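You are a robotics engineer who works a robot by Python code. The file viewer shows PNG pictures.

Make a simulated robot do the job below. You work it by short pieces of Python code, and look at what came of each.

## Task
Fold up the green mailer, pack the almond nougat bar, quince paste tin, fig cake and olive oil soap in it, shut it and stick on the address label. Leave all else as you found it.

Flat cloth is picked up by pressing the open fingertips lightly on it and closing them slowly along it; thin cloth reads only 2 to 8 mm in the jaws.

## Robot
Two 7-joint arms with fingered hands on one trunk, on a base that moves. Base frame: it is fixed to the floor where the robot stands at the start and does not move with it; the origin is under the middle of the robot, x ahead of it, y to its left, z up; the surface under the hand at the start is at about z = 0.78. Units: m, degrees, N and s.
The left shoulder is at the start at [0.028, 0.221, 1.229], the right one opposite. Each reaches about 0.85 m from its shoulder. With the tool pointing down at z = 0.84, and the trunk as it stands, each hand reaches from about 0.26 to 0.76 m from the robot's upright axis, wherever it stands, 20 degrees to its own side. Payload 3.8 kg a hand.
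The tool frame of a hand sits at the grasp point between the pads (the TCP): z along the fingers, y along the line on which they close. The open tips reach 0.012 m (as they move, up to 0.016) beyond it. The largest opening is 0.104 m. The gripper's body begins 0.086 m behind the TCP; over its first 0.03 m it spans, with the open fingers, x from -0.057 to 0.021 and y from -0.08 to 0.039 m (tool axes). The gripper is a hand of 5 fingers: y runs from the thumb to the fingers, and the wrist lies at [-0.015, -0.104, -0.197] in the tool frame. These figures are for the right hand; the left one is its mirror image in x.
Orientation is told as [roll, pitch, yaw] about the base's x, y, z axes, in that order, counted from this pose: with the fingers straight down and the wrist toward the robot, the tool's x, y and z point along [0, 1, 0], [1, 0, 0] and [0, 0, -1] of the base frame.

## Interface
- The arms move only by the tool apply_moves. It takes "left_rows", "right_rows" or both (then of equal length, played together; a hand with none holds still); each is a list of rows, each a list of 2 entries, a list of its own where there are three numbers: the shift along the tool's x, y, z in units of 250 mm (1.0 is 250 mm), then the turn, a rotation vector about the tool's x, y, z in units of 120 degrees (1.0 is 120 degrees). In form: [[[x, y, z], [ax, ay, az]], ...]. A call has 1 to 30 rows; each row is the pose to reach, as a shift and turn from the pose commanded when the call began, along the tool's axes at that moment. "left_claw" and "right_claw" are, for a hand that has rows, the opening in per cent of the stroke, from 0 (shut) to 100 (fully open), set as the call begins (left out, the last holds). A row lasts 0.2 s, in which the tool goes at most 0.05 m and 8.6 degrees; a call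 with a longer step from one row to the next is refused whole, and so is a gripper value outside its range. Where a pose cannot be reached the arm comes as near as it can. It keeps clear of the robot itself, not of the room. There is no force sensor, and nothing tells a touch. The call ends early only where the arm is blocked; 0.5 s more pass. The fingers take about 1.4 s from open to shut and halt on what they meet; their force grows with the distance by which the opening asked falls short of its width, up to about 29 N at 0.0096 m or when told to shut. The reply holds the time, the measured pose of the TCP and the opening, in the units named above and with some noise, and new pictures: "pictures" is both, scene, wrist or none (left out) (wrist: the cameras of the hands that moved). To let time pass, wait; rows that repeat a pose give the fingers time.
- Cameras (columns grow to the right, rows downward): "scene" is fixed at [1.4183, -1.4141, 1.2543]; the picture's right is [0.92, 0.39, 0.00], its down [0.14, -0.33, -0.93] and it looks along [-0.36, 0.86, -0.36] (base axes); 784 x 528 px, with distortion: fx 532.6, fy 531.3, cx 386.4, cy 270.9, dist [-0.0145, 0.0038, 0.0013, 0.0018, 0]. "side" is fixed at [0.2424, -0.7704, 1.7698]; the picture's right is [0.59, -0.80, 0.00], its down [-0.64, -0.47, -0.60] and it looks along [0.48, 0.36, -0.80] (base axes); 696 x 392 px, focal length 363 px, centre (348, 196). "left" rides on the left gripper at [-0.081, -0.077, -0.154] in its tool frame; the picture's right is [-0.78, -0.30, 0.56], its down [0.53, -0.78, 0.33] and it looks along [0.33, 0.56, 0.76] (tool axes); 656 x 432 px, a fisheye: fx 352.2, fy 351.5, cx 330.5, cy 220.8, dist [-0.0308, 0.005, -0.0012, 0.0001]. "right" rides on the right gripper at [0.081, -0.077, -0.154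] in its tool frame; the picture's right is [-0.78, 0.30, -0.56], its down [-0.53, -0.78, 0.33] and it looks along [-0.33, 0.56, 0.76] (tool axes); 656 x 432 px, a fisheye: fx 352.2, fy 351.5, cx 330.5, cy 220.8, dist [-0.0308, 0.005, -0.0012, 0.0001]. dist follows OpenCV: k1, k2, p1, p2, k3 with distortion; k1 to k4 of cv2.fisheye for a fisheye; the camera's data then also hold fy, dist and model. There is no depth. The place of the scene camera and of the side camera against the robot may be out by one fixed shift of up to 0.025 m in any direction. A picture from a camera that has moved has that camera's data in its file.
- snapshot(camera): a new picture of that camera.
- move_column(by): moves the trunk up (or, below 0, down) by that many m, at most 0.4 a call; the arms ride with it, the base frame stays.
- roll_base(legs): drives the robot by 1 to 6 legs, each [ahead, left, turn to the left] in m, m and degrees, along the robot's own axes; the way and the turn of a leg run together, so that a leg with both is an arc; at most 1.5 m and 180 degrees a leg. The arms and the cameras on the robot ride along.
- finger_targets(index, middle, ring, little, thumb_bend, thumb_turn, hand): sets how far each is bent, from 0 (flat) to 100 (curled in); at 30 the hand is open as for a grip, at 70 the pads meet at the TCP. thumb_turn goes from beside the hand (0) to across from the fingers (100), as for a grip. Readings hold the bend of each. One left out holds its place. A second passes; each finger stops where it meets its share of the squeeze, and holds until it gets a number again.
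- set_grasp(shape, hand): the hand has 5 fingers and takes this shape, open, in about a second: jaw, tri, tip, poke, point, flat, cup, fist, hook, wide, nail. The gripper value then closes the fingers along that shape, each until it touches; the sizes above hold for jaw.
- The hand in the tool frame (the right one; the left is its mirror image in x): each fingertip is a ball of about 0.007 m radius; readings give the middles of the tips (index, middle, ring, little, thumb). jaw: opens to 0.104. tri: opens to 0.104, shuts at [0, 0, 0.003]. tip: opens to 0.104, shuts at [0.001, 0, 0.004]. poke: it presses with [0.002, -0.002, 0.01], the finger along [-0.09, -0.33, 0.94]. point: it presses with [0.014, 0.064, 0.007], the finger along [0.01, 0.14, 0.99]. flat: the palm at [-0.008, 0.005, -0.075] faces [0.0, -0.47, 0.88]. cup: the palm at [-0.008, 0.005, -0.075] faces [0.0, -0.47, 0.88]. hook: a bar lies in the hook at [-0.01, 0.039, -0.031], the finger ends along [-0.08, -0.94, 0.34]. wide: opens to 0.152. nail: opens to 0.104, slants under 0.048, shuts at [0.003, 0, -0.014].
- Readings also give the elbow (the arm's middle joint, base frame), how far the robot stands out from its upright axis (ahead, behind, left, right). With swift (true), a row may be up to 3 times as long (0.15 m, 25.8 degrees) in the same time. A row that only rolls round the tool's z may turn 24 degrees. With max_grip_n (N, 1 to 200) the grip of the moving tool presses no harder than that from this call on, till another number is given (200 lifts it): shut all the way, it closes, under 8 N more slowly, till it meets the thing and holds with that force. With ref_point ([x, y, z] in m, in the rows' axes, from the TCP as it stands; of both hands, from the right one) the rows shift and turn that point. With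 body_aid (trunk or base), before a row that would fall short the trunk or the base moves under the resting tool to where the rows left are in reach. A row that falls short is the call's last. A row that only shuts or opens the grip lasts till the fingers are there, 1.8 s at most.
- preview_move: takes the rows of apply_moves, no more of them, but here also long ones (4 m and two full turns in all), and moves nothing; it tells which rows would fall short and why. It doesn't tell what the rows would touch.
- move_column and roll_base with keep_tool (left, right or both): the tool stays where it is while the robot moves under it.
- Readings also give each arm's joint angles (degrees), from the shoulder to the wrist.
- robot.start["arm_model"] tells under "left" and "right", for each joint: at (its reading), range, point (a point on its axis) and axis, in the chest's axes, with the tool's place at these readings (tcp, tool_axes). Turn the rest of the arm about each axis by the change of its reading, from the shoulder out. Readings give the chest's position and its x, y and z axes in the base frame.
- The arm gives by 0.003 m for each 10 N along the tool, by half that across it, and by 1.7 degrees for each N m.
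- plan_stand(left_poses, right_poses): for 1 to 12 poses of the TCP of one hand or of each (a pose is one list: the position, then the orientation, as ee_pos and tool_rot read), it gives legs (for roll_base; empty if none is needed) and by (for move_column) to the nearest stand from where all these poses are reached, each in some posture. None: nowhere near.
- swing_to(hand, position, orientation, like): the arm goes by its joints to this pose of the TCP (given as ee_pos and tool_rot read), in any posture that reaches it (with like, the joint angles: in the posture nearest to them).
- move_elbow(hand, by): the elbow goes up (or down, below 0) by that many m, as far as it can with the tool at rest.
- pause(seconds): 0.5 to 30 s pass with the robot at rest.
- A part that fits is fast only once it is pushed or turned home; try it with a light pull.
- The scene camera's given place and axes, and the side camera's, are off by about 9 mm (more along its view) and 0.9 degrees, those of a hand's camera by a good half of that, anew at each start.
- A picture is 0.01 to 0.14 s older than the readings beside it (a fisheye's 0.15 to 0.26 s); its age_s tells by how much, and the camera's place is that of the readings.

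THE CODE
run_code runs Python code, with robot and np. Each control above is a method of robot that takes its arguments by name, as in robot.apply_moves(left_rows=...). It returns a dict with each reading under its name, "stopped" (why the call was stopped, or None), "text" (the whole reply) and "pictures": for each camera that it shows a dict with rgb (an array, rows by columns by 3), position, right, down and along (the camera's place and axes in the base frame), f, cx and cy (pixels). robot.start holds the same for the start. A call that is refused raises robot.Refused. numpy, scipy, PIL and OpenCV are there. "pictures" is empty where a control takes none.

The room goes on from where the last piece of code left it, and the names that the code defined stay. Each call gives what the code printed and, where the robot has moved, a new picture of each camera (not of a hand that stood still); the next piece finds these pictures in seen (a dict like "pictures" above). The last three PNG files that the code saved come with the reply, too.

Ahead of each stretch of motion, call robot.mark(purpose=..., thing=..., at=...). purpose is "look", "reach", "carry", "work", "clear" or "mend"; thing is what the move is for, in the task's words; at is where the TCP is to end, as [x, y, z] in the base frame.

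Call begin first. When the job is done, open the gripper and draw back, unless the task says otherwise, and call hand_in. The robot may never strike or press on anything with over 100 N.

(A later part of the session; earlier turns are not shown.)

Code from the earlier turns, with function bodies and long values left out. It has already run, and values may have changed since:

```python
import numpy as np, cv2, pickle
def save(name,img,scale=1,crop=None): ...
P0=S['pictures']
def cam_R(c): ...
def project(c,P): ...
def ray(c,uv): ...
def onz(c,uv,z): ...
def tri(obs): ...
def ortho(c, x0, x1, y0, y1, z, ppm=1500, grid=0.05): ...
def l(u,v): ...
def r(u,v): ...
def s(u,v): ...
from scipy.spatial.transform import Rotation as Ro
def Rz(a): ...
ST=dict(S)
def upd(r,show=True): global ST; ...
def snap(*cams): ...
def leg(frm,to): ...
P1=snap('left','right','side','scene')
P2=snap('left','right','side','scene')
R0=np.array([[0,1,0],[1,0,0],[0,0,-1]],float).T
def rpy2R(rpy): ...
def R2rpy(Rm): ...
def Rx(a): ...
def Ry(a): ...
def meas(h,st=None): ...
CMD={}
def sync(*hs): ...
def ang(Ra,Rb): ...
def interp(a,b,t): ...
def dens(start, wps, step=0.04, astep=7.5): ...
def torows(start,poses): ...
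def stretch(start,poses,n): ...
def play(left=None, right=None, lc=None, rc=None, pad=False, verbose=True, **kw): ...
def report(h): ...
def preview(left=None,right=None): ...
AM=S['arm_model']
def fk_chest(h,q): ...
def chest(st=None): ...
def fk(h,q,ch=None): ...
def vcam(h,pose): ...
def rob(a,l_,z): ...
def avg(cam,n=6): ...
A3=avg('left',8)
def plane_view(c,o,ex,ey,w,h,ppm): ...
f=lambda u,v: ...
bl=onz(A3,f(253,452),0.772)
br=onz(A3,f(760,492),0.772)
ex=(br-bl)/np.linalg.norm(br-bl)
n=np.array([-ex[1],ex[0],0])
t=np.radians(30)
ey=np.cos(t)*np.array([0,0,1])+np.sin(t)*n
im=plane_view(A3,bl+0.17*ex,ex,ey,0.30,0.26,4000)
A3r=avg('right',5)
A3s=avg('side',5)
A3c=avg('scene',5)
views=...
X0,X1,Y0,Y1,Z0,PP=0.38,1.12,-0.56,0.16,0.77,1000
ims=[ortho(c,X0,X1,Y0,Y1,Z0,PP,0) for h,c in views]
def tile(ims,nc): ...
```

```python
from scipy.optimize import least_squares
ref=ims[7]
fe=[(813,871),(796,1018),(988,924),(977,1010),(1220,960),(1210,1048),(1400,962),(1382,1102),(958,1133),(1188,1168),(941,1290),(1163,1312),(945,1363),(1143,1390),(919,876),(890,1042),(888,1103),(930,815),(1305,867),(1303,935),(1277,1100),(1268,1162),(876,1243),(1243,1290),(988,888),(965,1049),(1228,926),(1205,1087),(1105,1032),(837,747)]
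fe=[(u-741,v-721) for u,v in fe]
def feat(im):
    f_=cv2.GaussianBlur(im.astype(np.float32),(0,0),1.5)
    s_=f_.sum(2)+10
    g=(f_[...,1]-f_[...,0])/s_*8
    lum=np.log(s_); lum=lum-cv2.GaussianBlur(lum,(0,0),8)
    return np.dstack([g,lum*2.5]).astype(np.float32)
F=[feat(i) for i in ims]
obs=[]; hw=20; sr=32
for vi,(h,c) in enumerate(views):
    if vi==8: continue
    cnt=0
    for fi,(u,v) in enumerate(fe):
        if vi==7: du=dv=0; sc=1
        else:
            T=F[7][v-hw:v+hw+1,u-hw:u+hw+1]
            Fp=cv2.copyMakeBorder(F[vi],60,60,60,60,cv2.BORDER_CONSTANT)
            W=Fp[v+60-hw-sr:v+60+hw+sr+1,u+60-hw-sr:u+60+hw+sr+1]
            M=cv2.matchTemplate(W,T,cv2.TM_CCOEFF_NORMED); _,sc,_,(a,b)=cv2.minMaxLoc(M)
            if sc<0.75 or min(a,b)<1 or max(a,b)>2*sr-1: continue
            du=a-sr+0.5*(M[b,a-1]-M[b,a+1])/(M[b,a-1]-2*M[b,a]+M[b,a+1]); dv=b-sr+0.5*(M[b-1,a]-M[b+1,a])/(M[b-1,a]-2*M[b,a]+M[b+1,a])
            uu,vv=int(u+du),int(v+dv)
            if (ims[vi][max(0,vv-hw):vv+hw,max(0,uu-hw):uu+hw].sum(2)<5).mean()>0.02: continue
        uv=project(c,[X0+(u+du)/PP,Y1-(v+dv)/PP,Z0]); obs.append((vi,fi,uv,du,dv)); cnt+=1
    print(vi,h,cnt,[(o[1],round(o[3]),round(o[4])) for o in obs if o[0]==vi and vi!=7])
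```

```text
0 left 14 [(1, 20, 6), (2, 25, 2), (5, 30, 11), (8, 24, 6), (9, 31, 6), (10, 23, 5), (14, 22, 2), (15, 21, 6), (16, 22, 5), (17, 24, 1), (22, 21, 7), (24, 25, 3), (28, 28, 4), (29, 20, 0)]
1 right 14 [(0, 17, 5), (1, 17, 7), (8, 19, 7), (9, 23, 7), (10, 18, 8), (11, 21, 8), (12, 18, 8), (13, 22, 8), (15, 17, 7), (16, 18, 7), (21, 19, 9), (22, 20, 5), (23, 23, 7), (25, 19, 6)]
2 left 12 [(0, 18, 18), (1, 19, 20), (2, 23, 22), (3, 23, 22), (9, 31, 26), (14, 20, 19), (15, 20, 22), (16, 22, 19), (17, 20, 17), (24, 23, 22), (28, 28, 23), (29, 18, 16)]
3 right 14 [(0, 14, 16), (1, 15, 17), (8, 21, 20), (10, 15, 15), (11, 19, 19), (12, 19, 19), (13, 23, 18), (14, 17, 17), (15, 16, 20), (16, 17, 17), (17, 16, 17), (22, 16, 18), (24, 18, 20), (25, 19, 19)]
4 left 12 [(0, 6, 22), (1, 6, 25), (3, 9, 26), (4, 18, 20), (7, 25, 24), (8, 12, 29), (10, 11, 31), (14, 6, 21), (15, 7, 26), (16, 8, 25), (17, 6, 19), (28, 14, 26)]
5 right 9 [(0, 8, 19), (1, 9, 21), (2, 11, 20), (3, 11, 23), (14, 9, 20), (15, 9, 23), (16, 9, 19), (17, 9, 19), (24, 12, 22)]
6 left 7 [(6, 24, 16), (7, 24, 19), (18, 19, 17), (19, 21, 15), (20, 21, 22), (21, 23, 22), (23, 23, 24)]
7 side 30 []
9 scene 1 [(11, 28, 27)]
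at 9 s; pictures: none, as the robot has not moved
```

```python
def tips(h,st=None):
    st=st or ST; p,Rm=meas(h,st); return np.array(st[h+'_fingertips'])@Rm.T+p
def draw(c,pts,scale,crop,rad=None,lines=None,col=(255,0,0)):
    x0,y0,x1,y1=crop; im=cv2.resize(c['rgb'][y0:y1,x0:x1],None,fx=scale,fy=scale,interpolation=cv2.INTER_CUBIC)
    T=lambda uv:((uv[...,:2]-np.array([x0,y0])+0.5)*scale-0.5)
    for p in pts:
        uv=T(project(c,p))
        if not np.isfinite(uv).all(): continue
        rr=2 if rad is None else rad/np.linalg.norm(p-c['position'])*c['f']*scale
        cv2.circle(im,tuple(np.round(uv*16).astype(int).tolist()),int(rr*16),col,1,cv2.LINE_AA,4)
    for ln in lines or []:
        ln=np.array(ln); q=np.concatenate([np.linspace(a,b,12) for a,b in zip(ln[:-1],ln[1:])]); uv=T(project(c,q)); uv=uv[np.isfinite(uv).all(1)]
        if len(uv)>1: cv2.polylines(im,[np.round(np.clip(uv,-1e4,1e4)*16).astype(np.int32)],False,col,1,cv2.LINE_AA,4)
    return im
save('a.png',tile([draw(A3,tips('left'),7,(240,150,340,240),0.007),draw(A3,tips('left'),7,(300,320,400,410),0.007),draw(A3r,tips('right'),7,(320,160,420,250),0.007),draw(A3r,tips('right'),7,(260,330,360,420),0.007)],2))
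save('b.png',tile([draw(A3s,tips('left'),7,(250,20,350,110),0.007),draw(A3s,tips('right'),7,(30,130,130,220),0.007),draw(A3c,tips('left'),7,(420,120,520,210),0.007)],2))
```

```text
at 9 s; pictures: a.png, b.png
```

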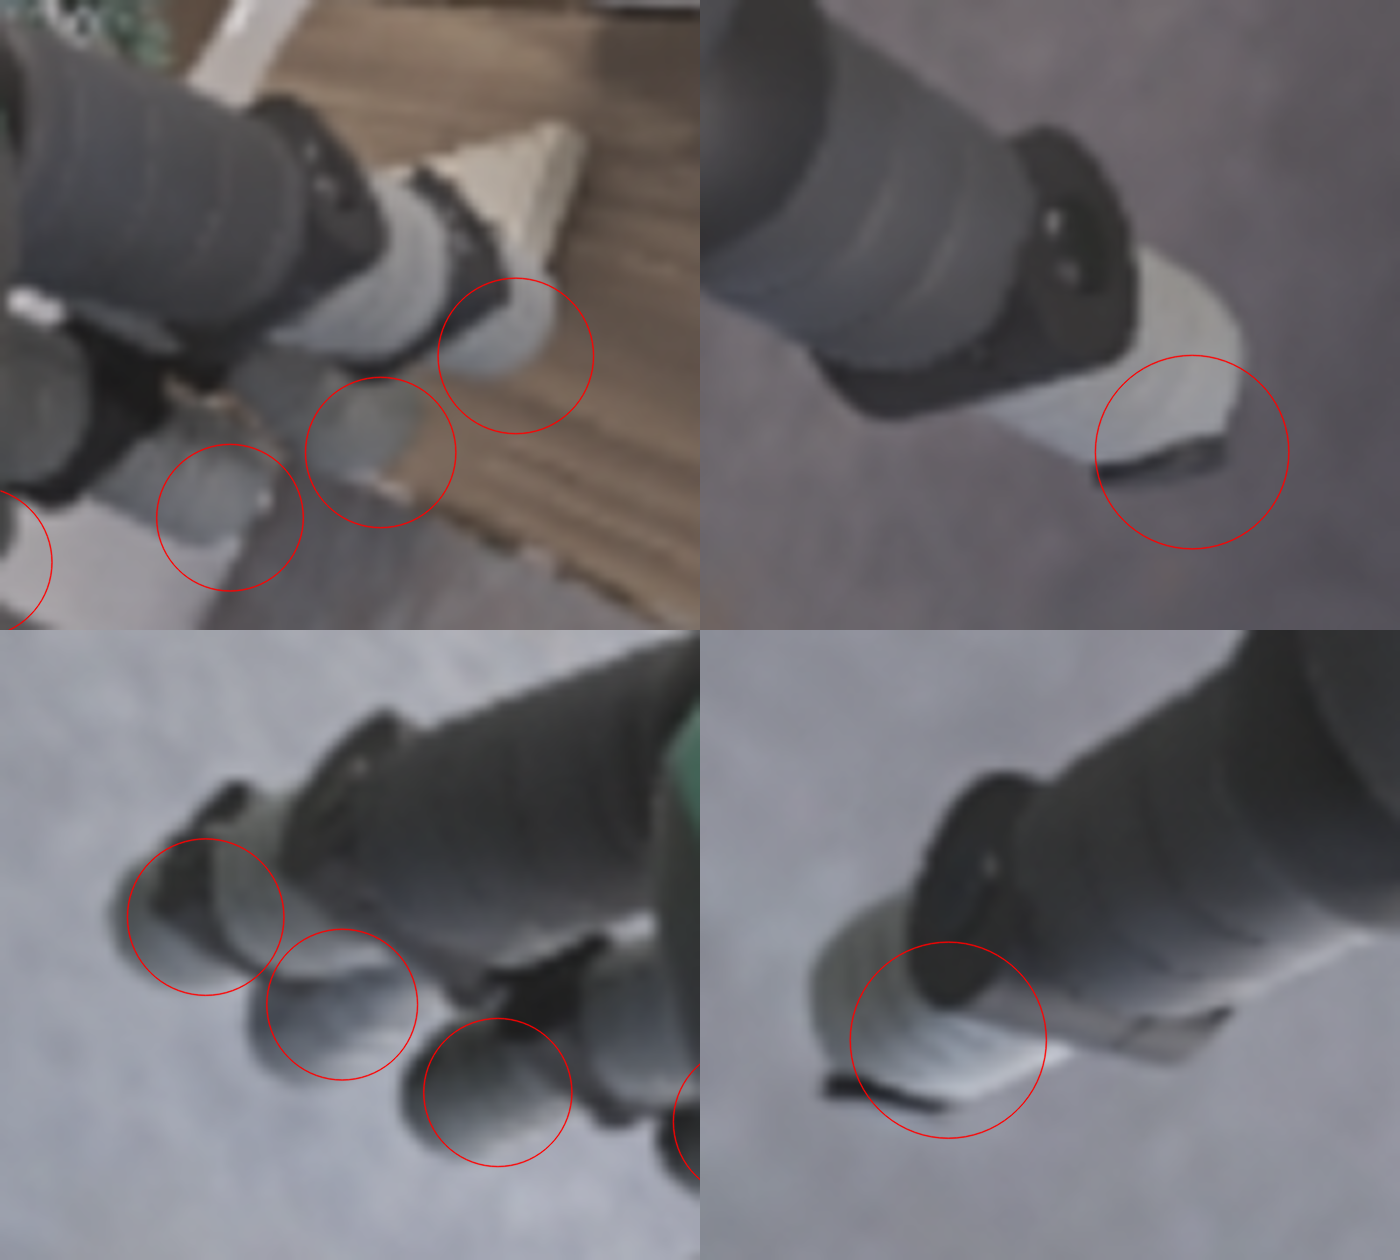

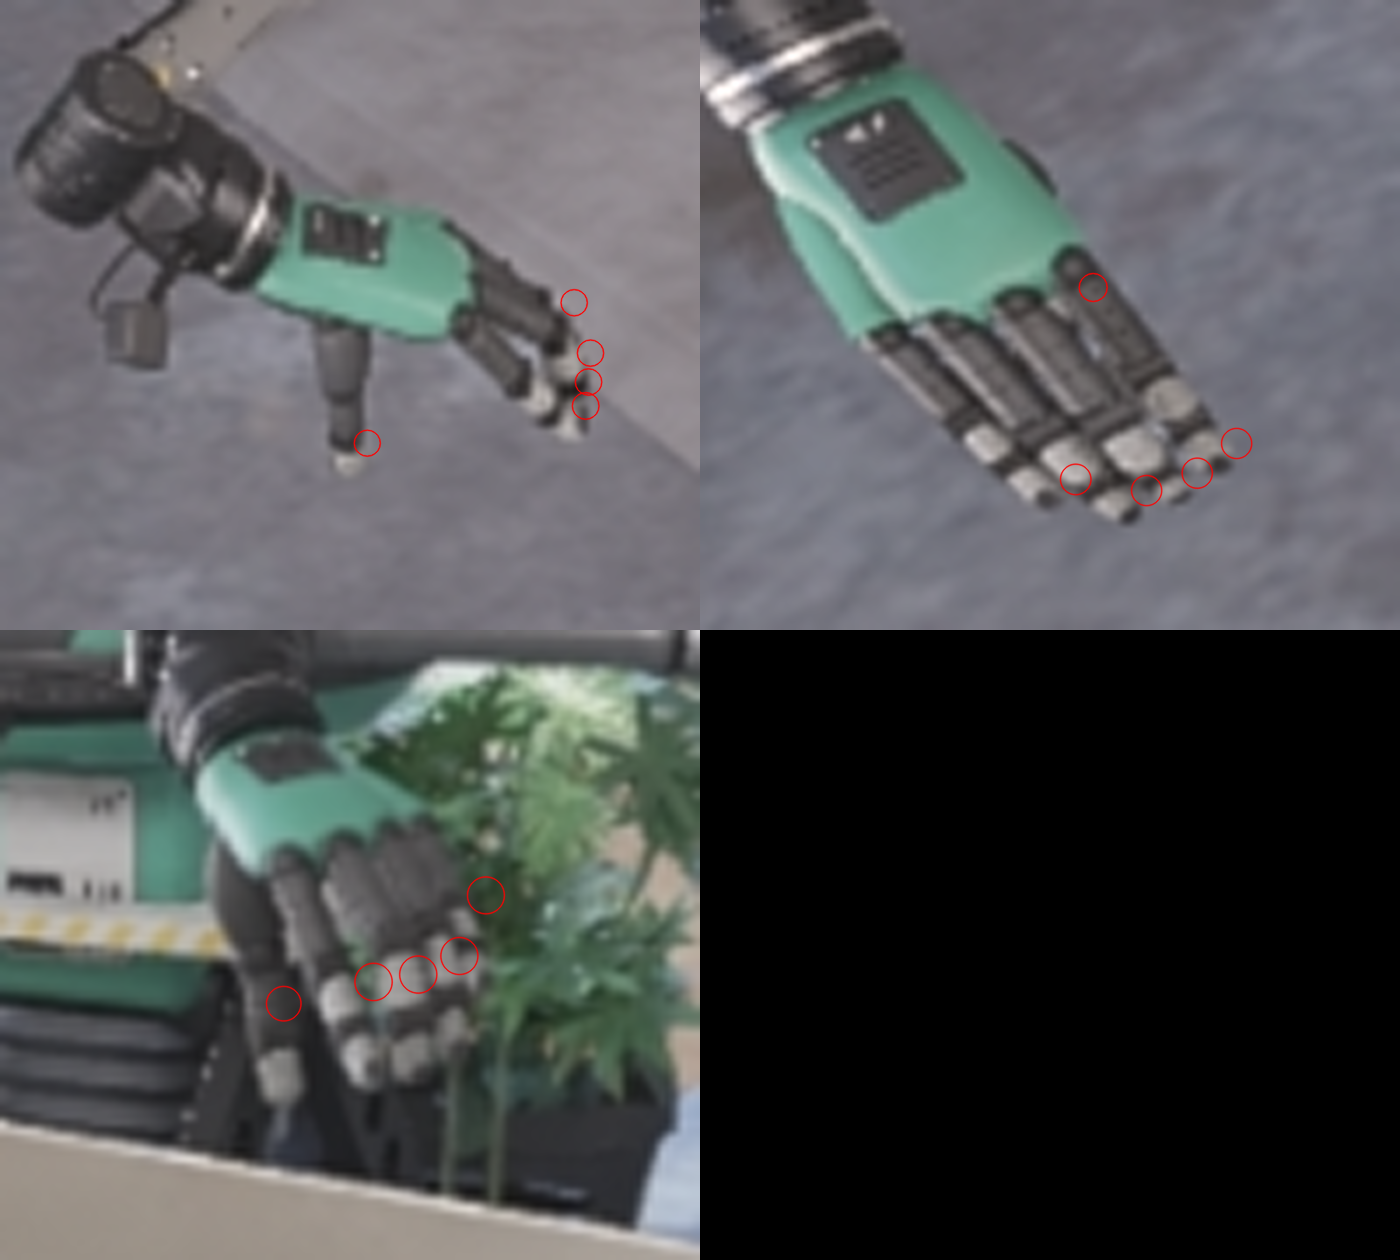

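```python
def zp(u,v,x0,y0,sc=7): return np.array([x0+(u+.5)/sc-.5,y0+(v+.5)/sc-.5])
tl,tr_=tips('left'),tips('right')
tipobs=[(6,tl[0],zp(483,303,240,150),1.0),(6,tl[1],zp(347,408,240,150),1.0),(6,tl[2],zp(200,472,240,150),1.0),(6,tl[4],zp(458,385,300,320),2.0),
 (5,tr_[0],zp(183,285,320,160),1.0),(5,tr_[1],zp(322,385,320,160),1.0),(5,tr_[2],zp(475,460,320,160),1.0),(5,tr_[4],zp(200,385,260,330),2.0),
 (7,tl[0],zp(570,425,250,20),0.7),(7,tl[4],zp(347,460,250,20),0.7),(7,tr_[0],zp(510,455,30,130),0.7),(7,tr_[1],zp(472,490,30,130),0.7),(7,tr_[2],zp(420,508,30,130),0.7),(7,tr_[3],zp(340,495,30,130),0.7),
 (9,tl[0],zp(365,440,420,120),0.7),(9,tl[1],zp(412,430,420,120),0.7),(9,tl[4],zp(281,455,420,120),0.7)]
stand={0:0,1:0,2:1,3:1,4:2,5:2,6:2}
standc={0:np.zeros(3),1:np.array([0.24,0.5,0])}
def adj(c,d):
    c=dict(c); A=cam_R(c); c['position']=np.array(c['position'])+A.T@d[:3]
    A2=Ro.from_rotvec(d[3:6]).as_matrix()@A; c['right'],c['down'],c['along']=A2; return c
def shiftc(c,t,ctr):
    c=dict(c); Rm=Ro.from_rotvec([0,0,t[2]]).as_matrix(); c['position']=ctr+Rm@(c['position']-ctr)+np.array([t[0],t[1],0])
    c['right'],c['down'],c['along']=cam_R(c)@Rm.T; return c
names=['left','right','side','scene']
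def unpack(x):
    return {n:x[6*i:6*i+6] for i,n in enumerate(names)},x[24:30].reshape(2,3),x[30],x[31:31+42].reshape(7,6),x[73:].reshape(-1,2)
def getc(vi,x):
    M,so,z,vn,pts=unpack(x); h,c=views[vi]; c=adj(c,M[h])
    if vi in stand:
        c=adj(c,vn[vi])
        if stand[vi]<2: c=shiftc(c,so[stand[vi]],standc[stand[vi]])
    return c
def res(x):
    M,so,z,vn,pts=unpack(x); cs={vi:getc(vi,x) for vi in range(10)}; out=[]
    for vi in range(10):
        oo=[o for o in obs if o[0]==vi]
        if oo: out.append(((project(cs[vi],[[*pts[o[1]],z] for o in oo])-np.array([o[2] for o in oo]))/(0.6 if vi!=9 else 2)).ravel())
    for vi,p,uv,sg in tipobs: out.append((project(cs[vi],p)-uv)/sg)
    for n_ in names:
        sp,sa=(0.003,0.3) if n_ in('left','right') else (0.015,0.6)
        out+=[M[n_][:3]/sp,M[n_][3:]/np.radians(sa)]
    out+=[so[:,:2].ravel()/0.015,so[:,2]/np.radians(1),vn[:,:3].ravel()/0.0005,vn[:,3:].ravel()/np.radians(0.1)]
    return np.concatenate(out)
x0=np.concatenate([np.zeros(30),[0.775],np.zeros(42),np.array([[X0+(u+12)/PP,Y1-(v+20)/PP] for u,v in fe]).ravel()])
sol=least_squares(res,x0,loss='soft_l1',x_scale=0.01); M,so,zb,vn,pts=unpack(sol.x)
cov=np.linalg.pinv(sol.jac.T@sol.jac)
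print('z',zb,'+-',np.sqrt(cov[30,30]),'rms',np.sqrt(np.mean(sol.fun**2)))
for n_ in names: print(n_,M[n_][:3]*1000,np.degrees(M[n_][3:]))
print(so)
for i,p in enumerate(pts): print(i,p,end='; ')
```

```text
z 0.7802244787515688 +- 0.0014854470617847151 rms 0.650287188197329
left [-0.7325  3.7658 -5.0216] [ 0.1861 -0.7122  0.1208]
right [ 1.518   0.3553 -4.9915] [-0.1309 -0.0089  0.2463]
side [  5.2356 -15.1531  -4.6857] [ 0.2553 -0.3284  0.4716]
scene [ -0.1546 -10.247  -20.434 ] [-0.6716  0.0121  0.2992]
[[-0.0012 -0.0038  0.0021]
 [-0.002   0.0005  0.0015]]
0 [ 0.4603 -0.0021]; 1 [ 0.4448 -0.1486]; 2 [ 0.6355 -0.0542]; 3 [ 0.6249 -0.1407]; 4 [ 0.8683 -0.087 ]; 5 [ 0.8563 -0.1815]; 6 [ 1.0486 -0.0885]; 7 [ 1.0305 -0.2264]; 8 [ 0.6078 -0.2619]; 9 [ 0.8372 -0.2947]; 10 [ 0.5914 -0.4159]; 11 [ 0.8133 -0.4375]; 12 [ 0.5963 -0.4891]; 13 [ 0.7961 -0.5146]; 14 [ 0.5657 -0.0068]; 15 [ 0.5378 -0.1726]; 16 [ 0.5372 -0.231 ]; 17 [0.5761 0.0542]; 18 [0.9524 0.003 ]; 19 [ 0.9523 -0.0615]; 20 [ 0.9263 -0.2279]; 21 [ 0.9187 -0.2887]; 22 [ 0.5257 -0.3703]; 23 [ 0.8944 -0.4152]; 24 [ 0.6355 -0.0204]; 25 [ 0.6134 -0.178 ]; 26 [ 0.8752 -0.0546]; 27 [ 0.8538 -0.2142]; 28 [ 0.753  -0.1614]; 29 [0.4841 0.1212];
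at 9 s; pictures: none, as the robot has not moved
```

```python
MC={k:v.copy() for k,v in M.items()}
def cal(h,c): return adj(c,MC[h])
def look(*cams,n=3):
    return {h:cal(h,avg(h,n)) for h in cams}
# box frame: X toward the lid (ahead of the robot), Y to the robot's left, Z up, origin at base panel's middle on the table
c4=pts[[24,25,26,27]]; BO=np.array([*c4.mean(0),0.779])
dy=(pts[6]+pts[7]-pts[0]-pts[1]); BYAW=np.degrees(np.arctan2(dy[1],dy[0]))-90; print(BO,BYAW)
def bview(c,z=0.001,ext=(-0.2,0.42,-0.36,0.36),ppm=1800,grid=0.02,O=None,yaw=None):
    O=BO if O is None else O; yaw=BYAW if yaw is None else yaw
    xa,xb,ya,yb=ext; Yg,Xg=np.meshgrid(np.arange(yb,ya,-1/ppm),np.arange(xb,xa,-1/ppm))
    Pw=np.stack([Xg,Yg,np.full_like(Xg,z)],-1)@Rz(yaw).T+O
    uv=np.nan_to_num(project(c,Pw),nan=-10).astype(np.float32); im=cv2.remap(c['rgb'],uv[...,0],uv[...,1],cv2.INTER_CUBIC)
    if grid:
        ov=im.copy()
        for g in np.arange(np.ceil(ya/grid)*grid,yb,grid):
            u=int(round((yb-g)*ppm)); cv2.line(ov,(u,0),(u,im.shape[0]),(255,255,255),1); cv2.putText(im,'%d'%round(g*1000),(u+1,10),0,0.35,(255,255,0),1)
        for g in np.arange(np.ceil(xa/grid)*grid,xb,grid):
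            v=int(round((xb-g)*ppm)); cv2.line(ov,(0,v),(im.shape[1],v),(255,255,255),1); cv2.putText(im,'%d'%round(g*1000),(1,v-1),0,0.35,(255,255,0),1)
        im=cv2.addWeighted(im,0.87,ov,0.13,0)
    return im
cs={vi:getc(vi,sol.x) for vi in range(10)}
save('a.png',bview(cs[4])); save('b.png',bview(cs[7])); save('c.png',bview(cs[2]))
```

```text
[ 0.7445 -0.1168  0.779 ] -97.95997339005164
at 9 s; pictures: a.png, b.png, c.png
```

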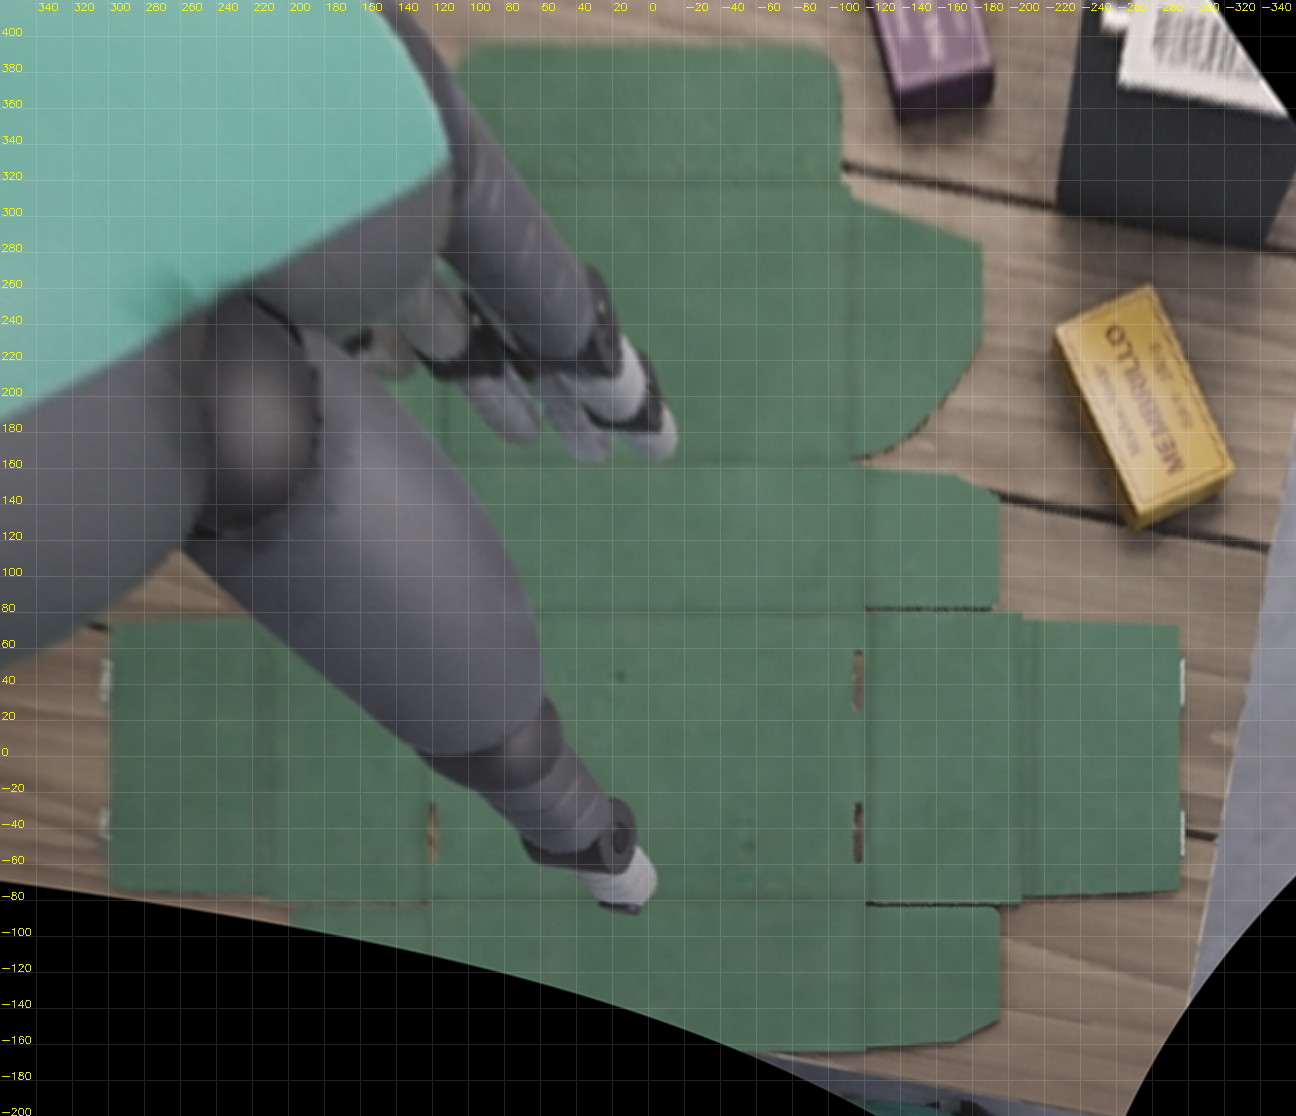

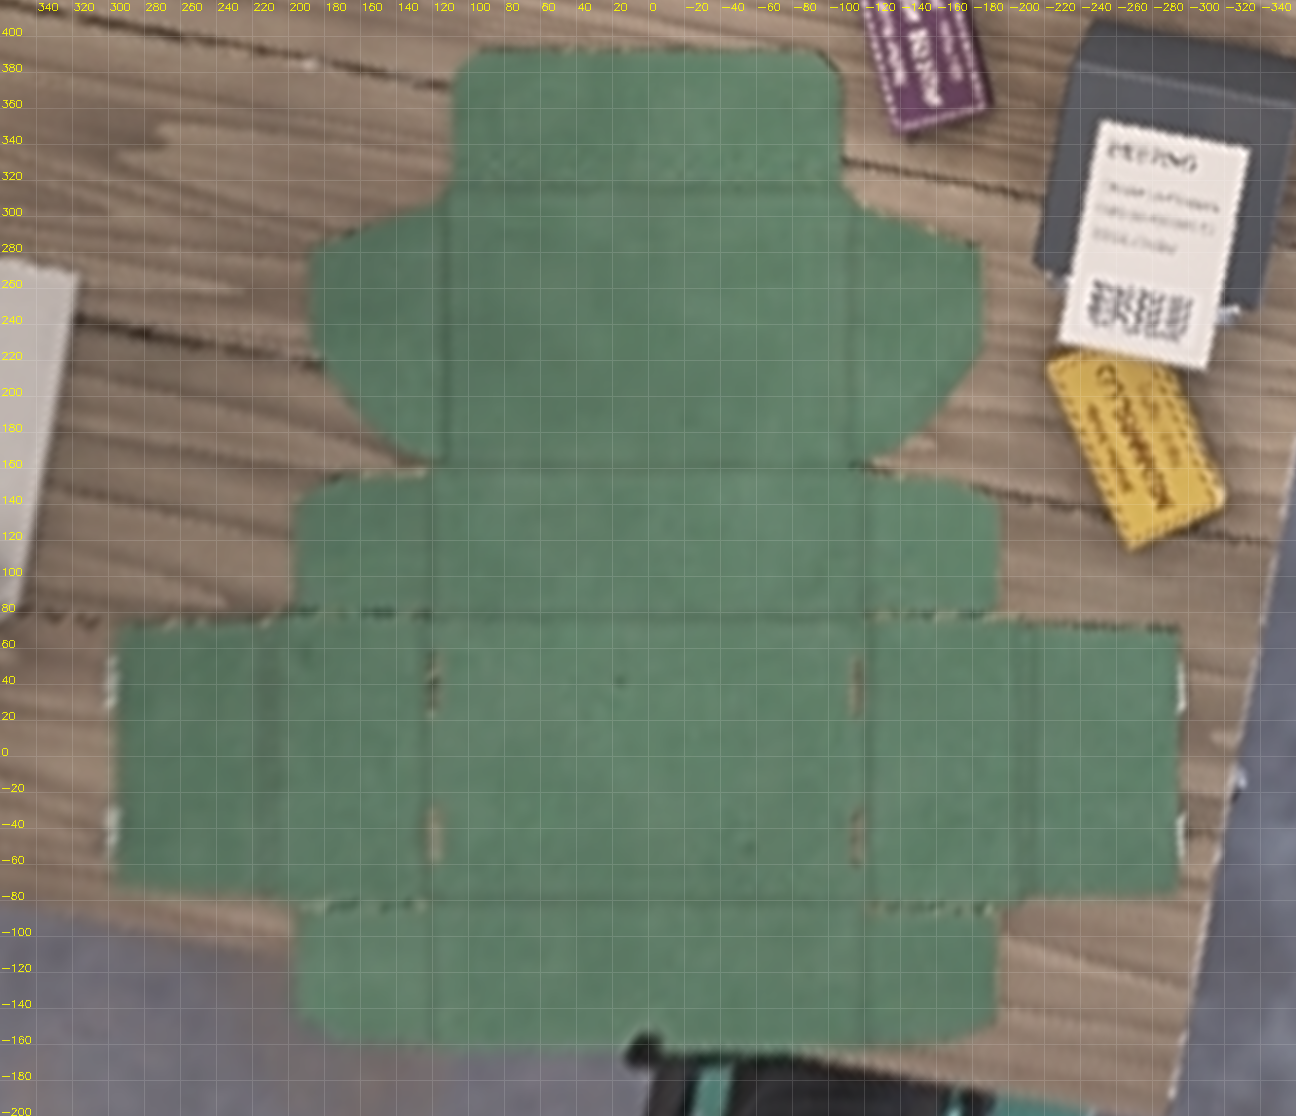

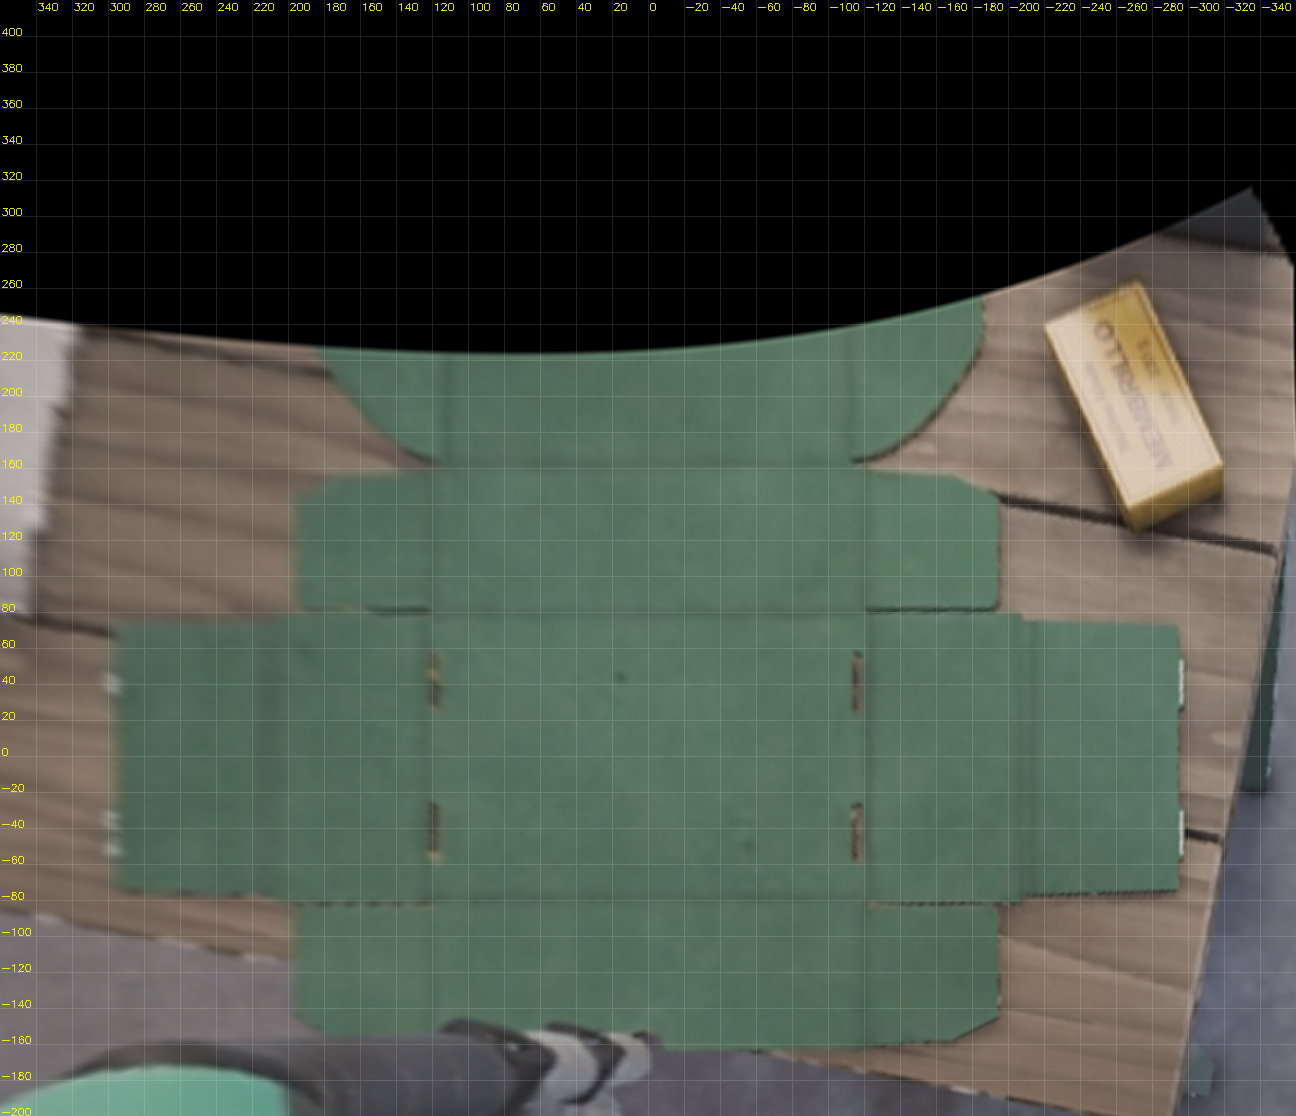

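```python
BO=BO+Rz(BYAW)@np.array([-0.0003,0.0015,0])
def toB(p): return (np.asarray(p)-BO)@Rz(BYAW)
def frB(p): return np.asarray(p)@Rz(BYAW).T+BO
for fi in range(len(fe)):
    oo=[(cs[o[0]],o[2]) for o in obs if o[1]==fi and o[0]!=9]
    if len(oo)>=3:
        p,e=tri(oo); print(fi,len(oo),np.round(toB(p)*1000,1),max(e))
save('a.png',P2['left']['rgb'],8,(520,170,640,300))
save('b.png',A3['rgb'],7,(490,130,656,340))
save('c.png',P1['right']['rgb'],5,(140,30,400,140))
```

```text
0 6 [ -73.9 -298.7    0.8] 0.0009
1 7 [  73.2 -293.9    1.4] 0.0007
2 4 [ -46.5 -118.4    2.3] 0.0013
3 4 [  39.7 -117.     2.5] 0.0006
7 3 [ 70.1 298.2  -0.3] 0.0005
8 5 [ 162.7 -117.1    2.3] 0.0011
9 4 [163.7 114.7   1.7] 0.0007
10 5 [ 318.4 -111.    -0.4] 0.0007
11 3 [308.7 111.5   0.8] 0.0006
12 3 [389.8 -96.3   0.8] 0.0009
13 3 [387.4 105.2   0.3] 0.0016
14 6 [ -83.9 -193.8    1.5] 0.0011
15 7 [  83.9 -198.6    2. ] 0.0012
16 7 [ 142.4 -190.5    0.1] 0.001
17 6 [-145.5 -191.3    0.7] 0.0019
21 3 [146.8 194.7  -0.2] 0.0012
22 4 [ 281.3 -183.1    2.1] 0.0019
23 3 [275.2 188.2   1.1] 0.0006
24 5 [ -80.3 -123.5    2.5] 0.0009
25 3 [  79.4 -123.4    2.4] 0.0006
28 4 [42.9 12.5  2.4] 0.0008
29 3 [-199.7 -292.1   -0.8] 0.0005
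at 9 s; pictures: a.png, b.png, c.png
```

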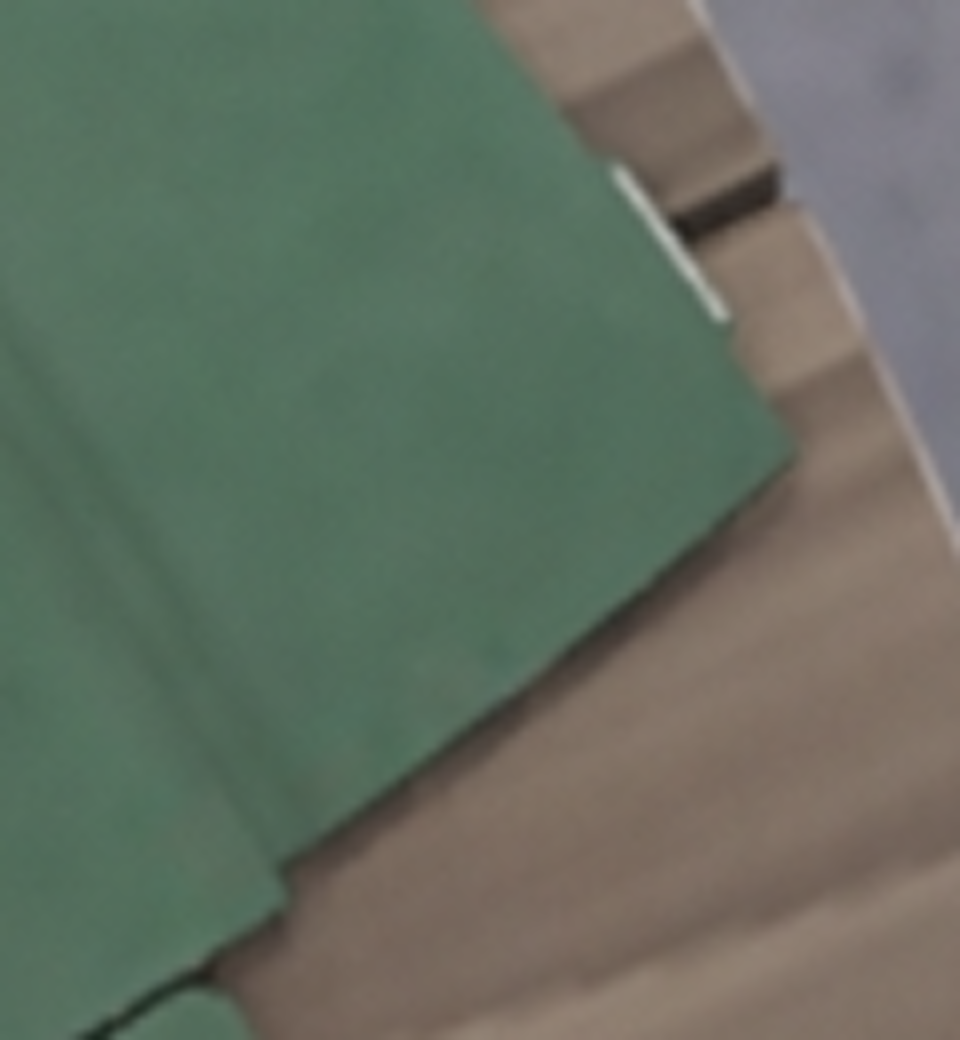

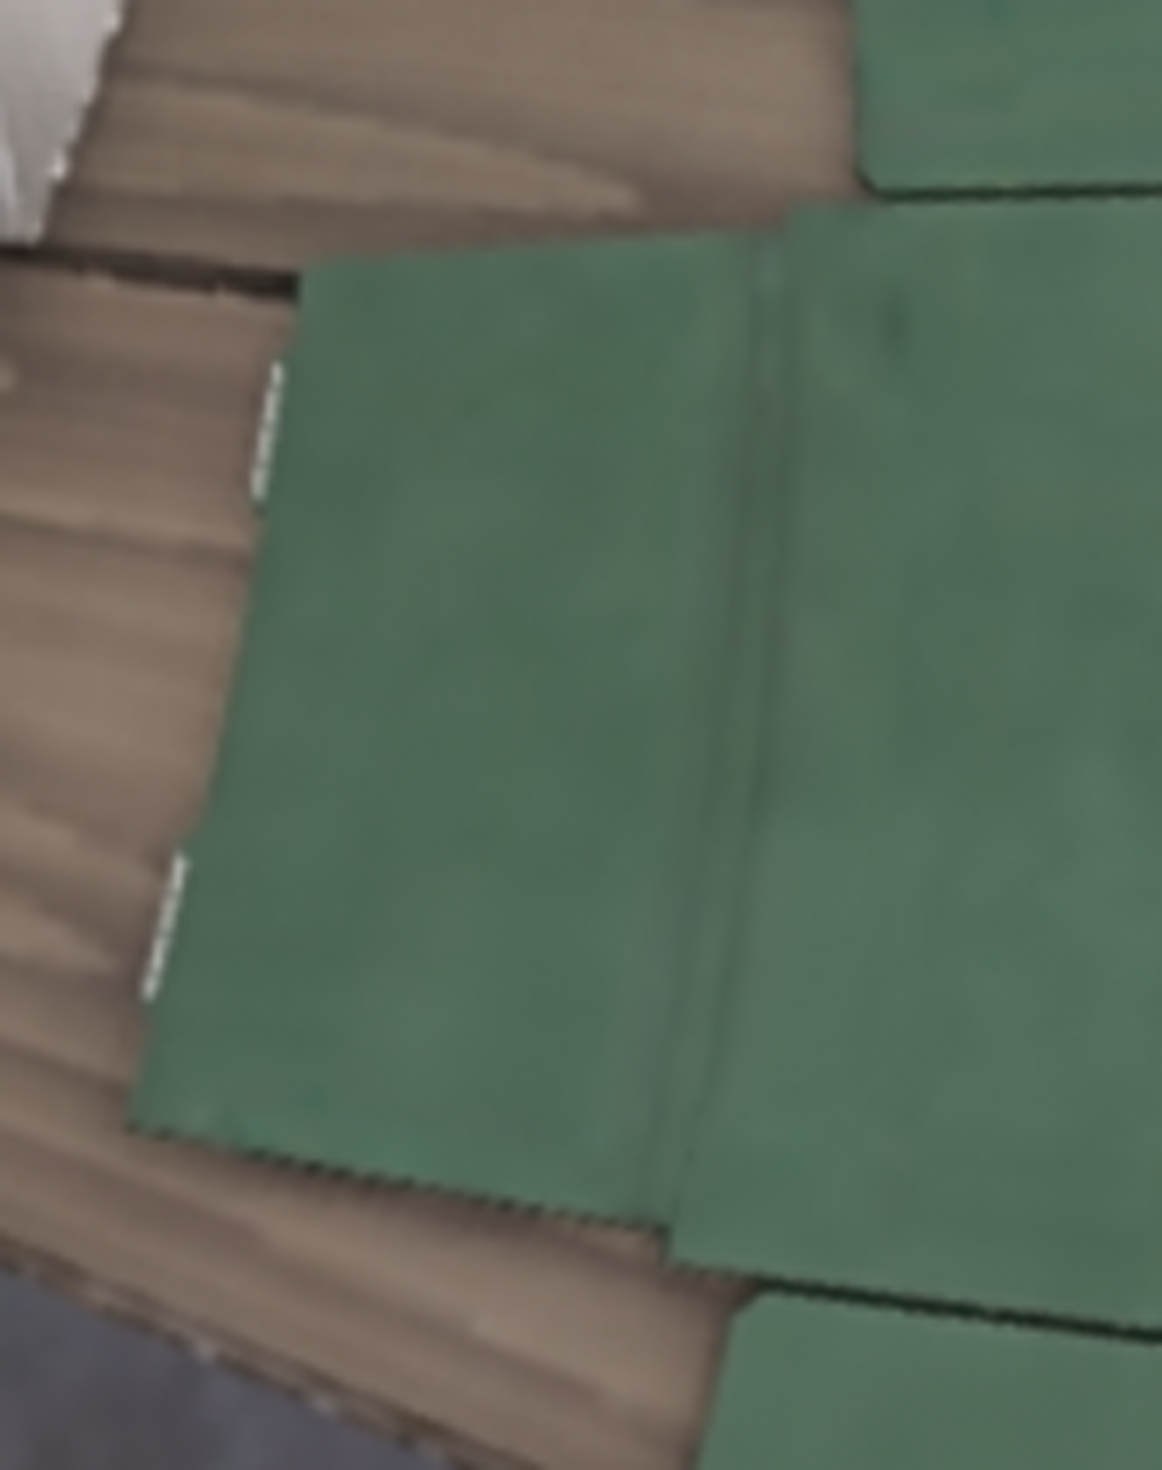

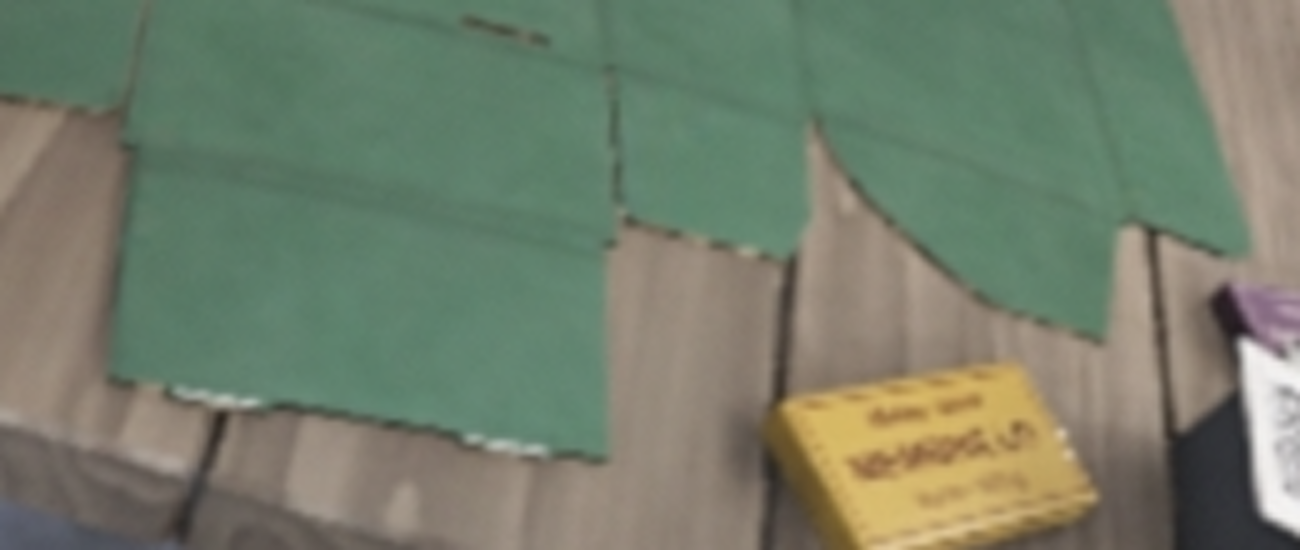

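```python
LIM=np.array(AM['left']['range'])
def ori(yaw=0,pitch=0,roll=0):
    # box-frame yaw, pitch (fingers swing up ahead), roll about the hand's own ahead axis
    return Rz(BYAW)@Rz(yaw)@Ry(-pitch)@Rx(roll)@R0
def at(pB,Rm,off=(0,0,0)):
    # pose that puts the tool point off at box-frame point pB (mm)
    return frB(np.array(pB,float)/1000)-Rm@np.array(off,float),Rm
def ik(h,pose,q0,ch=None,it=60,mid=0.0):
    q=np.array(q0,float); ch=ch or chest()
    for _ in range(it):
        p,Rm,pt,ax=fk(h,q,ch)
        e=np.concatenate([pose[0]-p,0.3*Ro.from_matrix(pose[1]@Rm.T).as_rotvec()])
        if np.linalg.norm(e)<2e-4: break
        J=np.vstack([np.cross(ax,p-pt).T,0.3*ax.T])
        e=e*min(1,0.08/np.linalg.norm(e)); act=np.ones(7,bool)
        for _ in range(3):
            Ja=J*act; dq=Ja.T@np.linalg.solve(Ja@Ja.T+1e-4*np.eye(6),e); qn=q+np.degrees(dq)
            bad=((qn<LIM[:,0]+1)|(qn>LIM[:,1]-1))&act
            if not bad.any(): break
            act&=~bad
        q=np.clip(qn,LIM[:,0]+1,LIM[:,1]-1)
    p,Rm,pt,ax=fk(h,q,ch)
    return q,np.linalg.norm(pose[0]-p)+0.3*np.radians(ang(Rm,pose[1])),pt
def track(h,poses,q0=None,every=1,ch=None):
    q=np.array(ST[h+'_joint angles'] if q0 is None else q0,float)
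    for i,ps in enumerate(poses):
        q,e,pt=ik(h,ps,q,ch)
        if i%every==0 or i==len(poses)-1 or e>1e-3: print(i,np.round(q).astype(int),'err %.4f'%e,'elbow',np.round(toB(pt[3])*1000),'wrist',np.round(toB(pt[5])*1000))
    return q
THUMB=np.array([0,-0.059,0.0025])
Rl=ori(-30,65)
pl=[at((-175,105,60),Rl,THUMB),at((-175,105,-18),Rl,THUMB),at((-150,95,-18),Rl,THUMB),at((-133,95,45),Rl,THUMB),at((-45,95,62),Rl,THUMB),at((-79,80,65),ori(0,0))]
ql=track('left',dens(CMD['left'],pl),every=3)
print(preview(left=dens(CMD['left'],pl,0.2,40)))
for yaw in(60,90):
    for q0 in([30,30,-40,90,0,-50,0],[30,50,-70,90,0,-60,40],ST['right_joint angles']):
        q,e,pt=ik('right',at((20,0,10),ori(yaw)),q0,it=200); print(yaw,np.round(q),e,np.round(toB(pt[3])*1000))
print(toB(chest()[0]))
```

```text
0 [  61   68  -75  141   17 -110   98] err 0.0000 elbow [-386.  482.  385.] wrist [-254.  181.  368.]
1 [  65   67  -85  141   11 -106  100] err 0.0170 elbow [-379.  479.  386.] wrist [-264.  173.  347.]
2 [  71   66  -97  141    4 -102  105] err 0.0284 elbow [-370.  477.  392.] wrist [-277.  169.  322.]
3 [  76   65 -110  141   -6  -98  110] err 0.0330 elbow [-364.  474.  397.] wrist [-295.  169.  295.]
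4 [  79   64 -119  141  -16  -95  115] err 0.0309 elbow [-362.  473.  399.] wrist [-315.  173.  271.]
5 [  79   65 -126  141  -27  -92  117] err 0.0226 elbow [-365.  475.  398.] wrist [-334.  181.  251.]
6 [  79   67 -130  143  -37  -88  118] err 0.0000 elbow [-376.  481.  398.] wrist [-352.  191.  244.]
9 [  74   61 -136  131  -63  -83  128] err 0.0000 elbow [-357.  465.  377.] wrist [-361.  206.  173.]
12 [  70   51 -139  115  -83  -83  138] err 0.0000 elbow [-327.  434.  351.] wrist [-341.  218.  103.]
15 [  60   39 -135   94  -80  -86  146] err 0.0000 elbow [-311.  387.  302.] wrist [-316.  208.   25.]
18 [  72   45 -134  105  -77  -78  145] err 0.0000 elbow [-303.  412.  351.] wrist [-270.  208.   94.]
21 [  77   44 -131  103  -67  -68  145] err 0.0000 elbow [-292.  409.  368.] wrist [-222.  199.  125.]
24 [  82   46 -128  115  -37  -61  128] err 0.0000 elbow [-292.  416.  389.] wrist [-235.  167.  182.]
27 [  88   42 -125  119   -2  -61  114] err 0.0000 elbow [-273.  400.  412.] wrist [-221.  130.  231.]
30 [  93   35 -122  113   32  -62  103] err 0.0000 elbow [-250.  370.  431.] wrist [-183.   95.  262.]
left hand would fall short: row 1, 2, 3 (row 1: joint 4 at its end (1 is at the shoulder); short by 0.042 m and 17.0 degrees; another posture of the arm reaches the last pose; with body_aid the robot looks for a place from which the rows are in reach)
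left fingertips at the last pose, as now bent (base frame): [[0.823, -0.106, 0.84], [0.84, -0.11, 0.839], [0.857, -0.113, 0.843], [0.872, -0.112, 0.862], [0.845, 0.009, 0.841]]
60 [ 44.  13. -48.  65.  55. -55. -32.] 9.037145899207632e-06 [-300. -266.  244.]
60 [ 56.  20. -72.  65.  72. -44. -25.] 3.850370079216903e-06 [-271. -295.  286.]
60 [ 45.  14. -51.  65.  57. -54. -31.] 6.332198700776158e-06 [-296. -271.  248.]
90 [ 57.   7. -55.  41.  81. -65. -74.] 1.017588887474432e-05 [-258. -232.  289.]
90 [ 64.  10. -75.  41. 101. -58. -74.] 9.509475693390041e-05 [-245. -243.  312.]
90 [-63. 143.  35. 103. -17.  17.  91.] 0.22454927022241694 [-268. -383.  527.]
[-0.5416 -0.0002  0.4539]
at 9 s; pictures: scene, side
```

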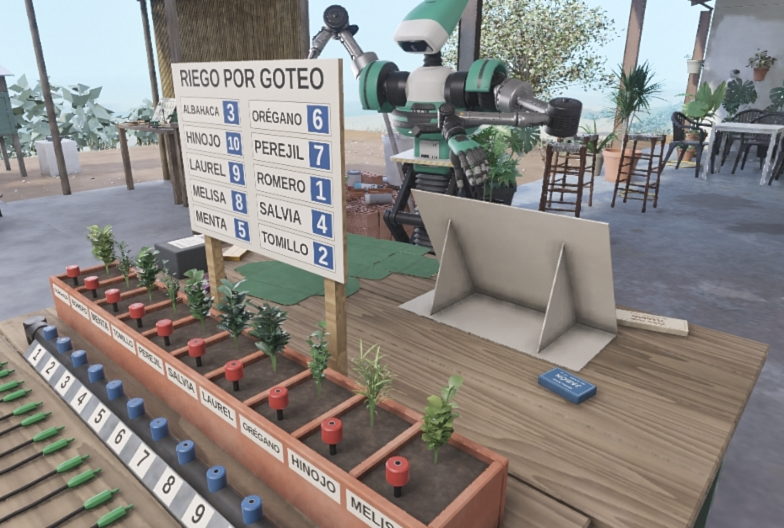

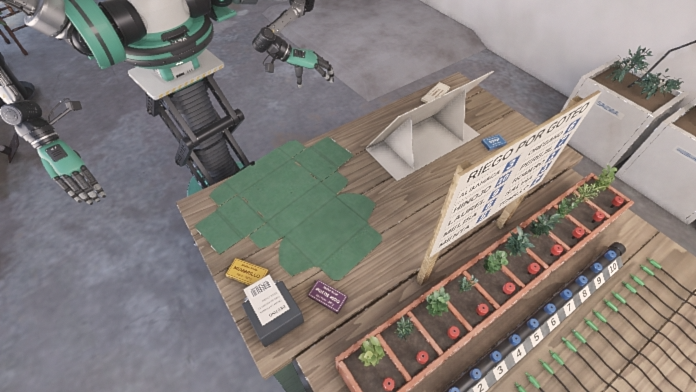

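```python
def swing(h,pose,like=None):
    a=dict(hand=h,position=pose[0].tolist(),orientation=R2rpy(pose[1]).tolist())
    if like is not None: a['like']=[float(v) for v in like]
    r=upd(robot.swing_to(**a)); CMD[h]=pose; report(h); return r
Rr_=ori(70)
pr=at((15,-25,100),Rr_)
q,e,pt=ik('right',pr,[50,25,-65,70,70,-55,-35],it=200); print(q,e)
robot.mark(purpose='reach',thing='green mailer',at=pr[0].tolist())
swing('right',pr,q)
V=look('right','side')
save('a.png',bview(V['right'],ext=(-0.2,0.3,-0.3,0.34)))
for pth in ([at((-160,190,120),ori(5,25),THUMB),at((-180,110,30),Rl,THUMB),at((-180,105,-18),Rl,THUMB)],):
    print(preview(left=dens(CMD['left'],pth,0.05,8.5)))
    track('left',dens(CMD['left'],pth),every=3)
```

```text
[ 57.1105  25.3735 -59.862   75.4963  75.3097 -60.6819 -34.3013] 2.2656628009828038e-05
right t=13.6 pos [ 0.7195 -0.1283  0.8791] err mm [ 0.3 -0.2  0.1] ang 0.3 w 0.1038 q [57.4, 25.5, -60.0, 75.9, 75.4, -60.9, -34.1]
every row is in reach
left fingertips at the last pose, as now bent (base frame): [[0.84, 0.011, 0.866], [0.853, 0.0, 0.866], [0.868, -0.008, 0.869], [0.892, -0.003, 0.874], [0.876, 0.047, 0.76]]
0 [  61   68  -75  140   20 -108   96] err 0.0000 elbow [-382.  481.  384.] wrist [-245.  182.  369.]
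3 [ 56  70 -83 142   2 -88  95] err 0.0000 elbow [-399.  486.  376.] wrist [-278.  186.  319.]
6 [ 49  71 -90 139 -23 -69 100] err 0.0000 elbow [-414.  489.  366.] wrist [-303.  198.  258.]
9 [ 41  69 -97 130 -60 -62 118] err 0.0000 elbow [-424.  484.  344.] wrist [-338.  211.  181.]
12 [  37   62 -101  115  -91  -65  136] err 0.0000 elbow [-415.  465.  311.] wrist [-348.  221.  100.]
15 [  34   51 -104   98 -101  -71  145] err 0.0000 elbow [-402.  431.  270.] wrist [-346.  218.   25.]
at 14 s; pictures: scene, right, side, a.png
```

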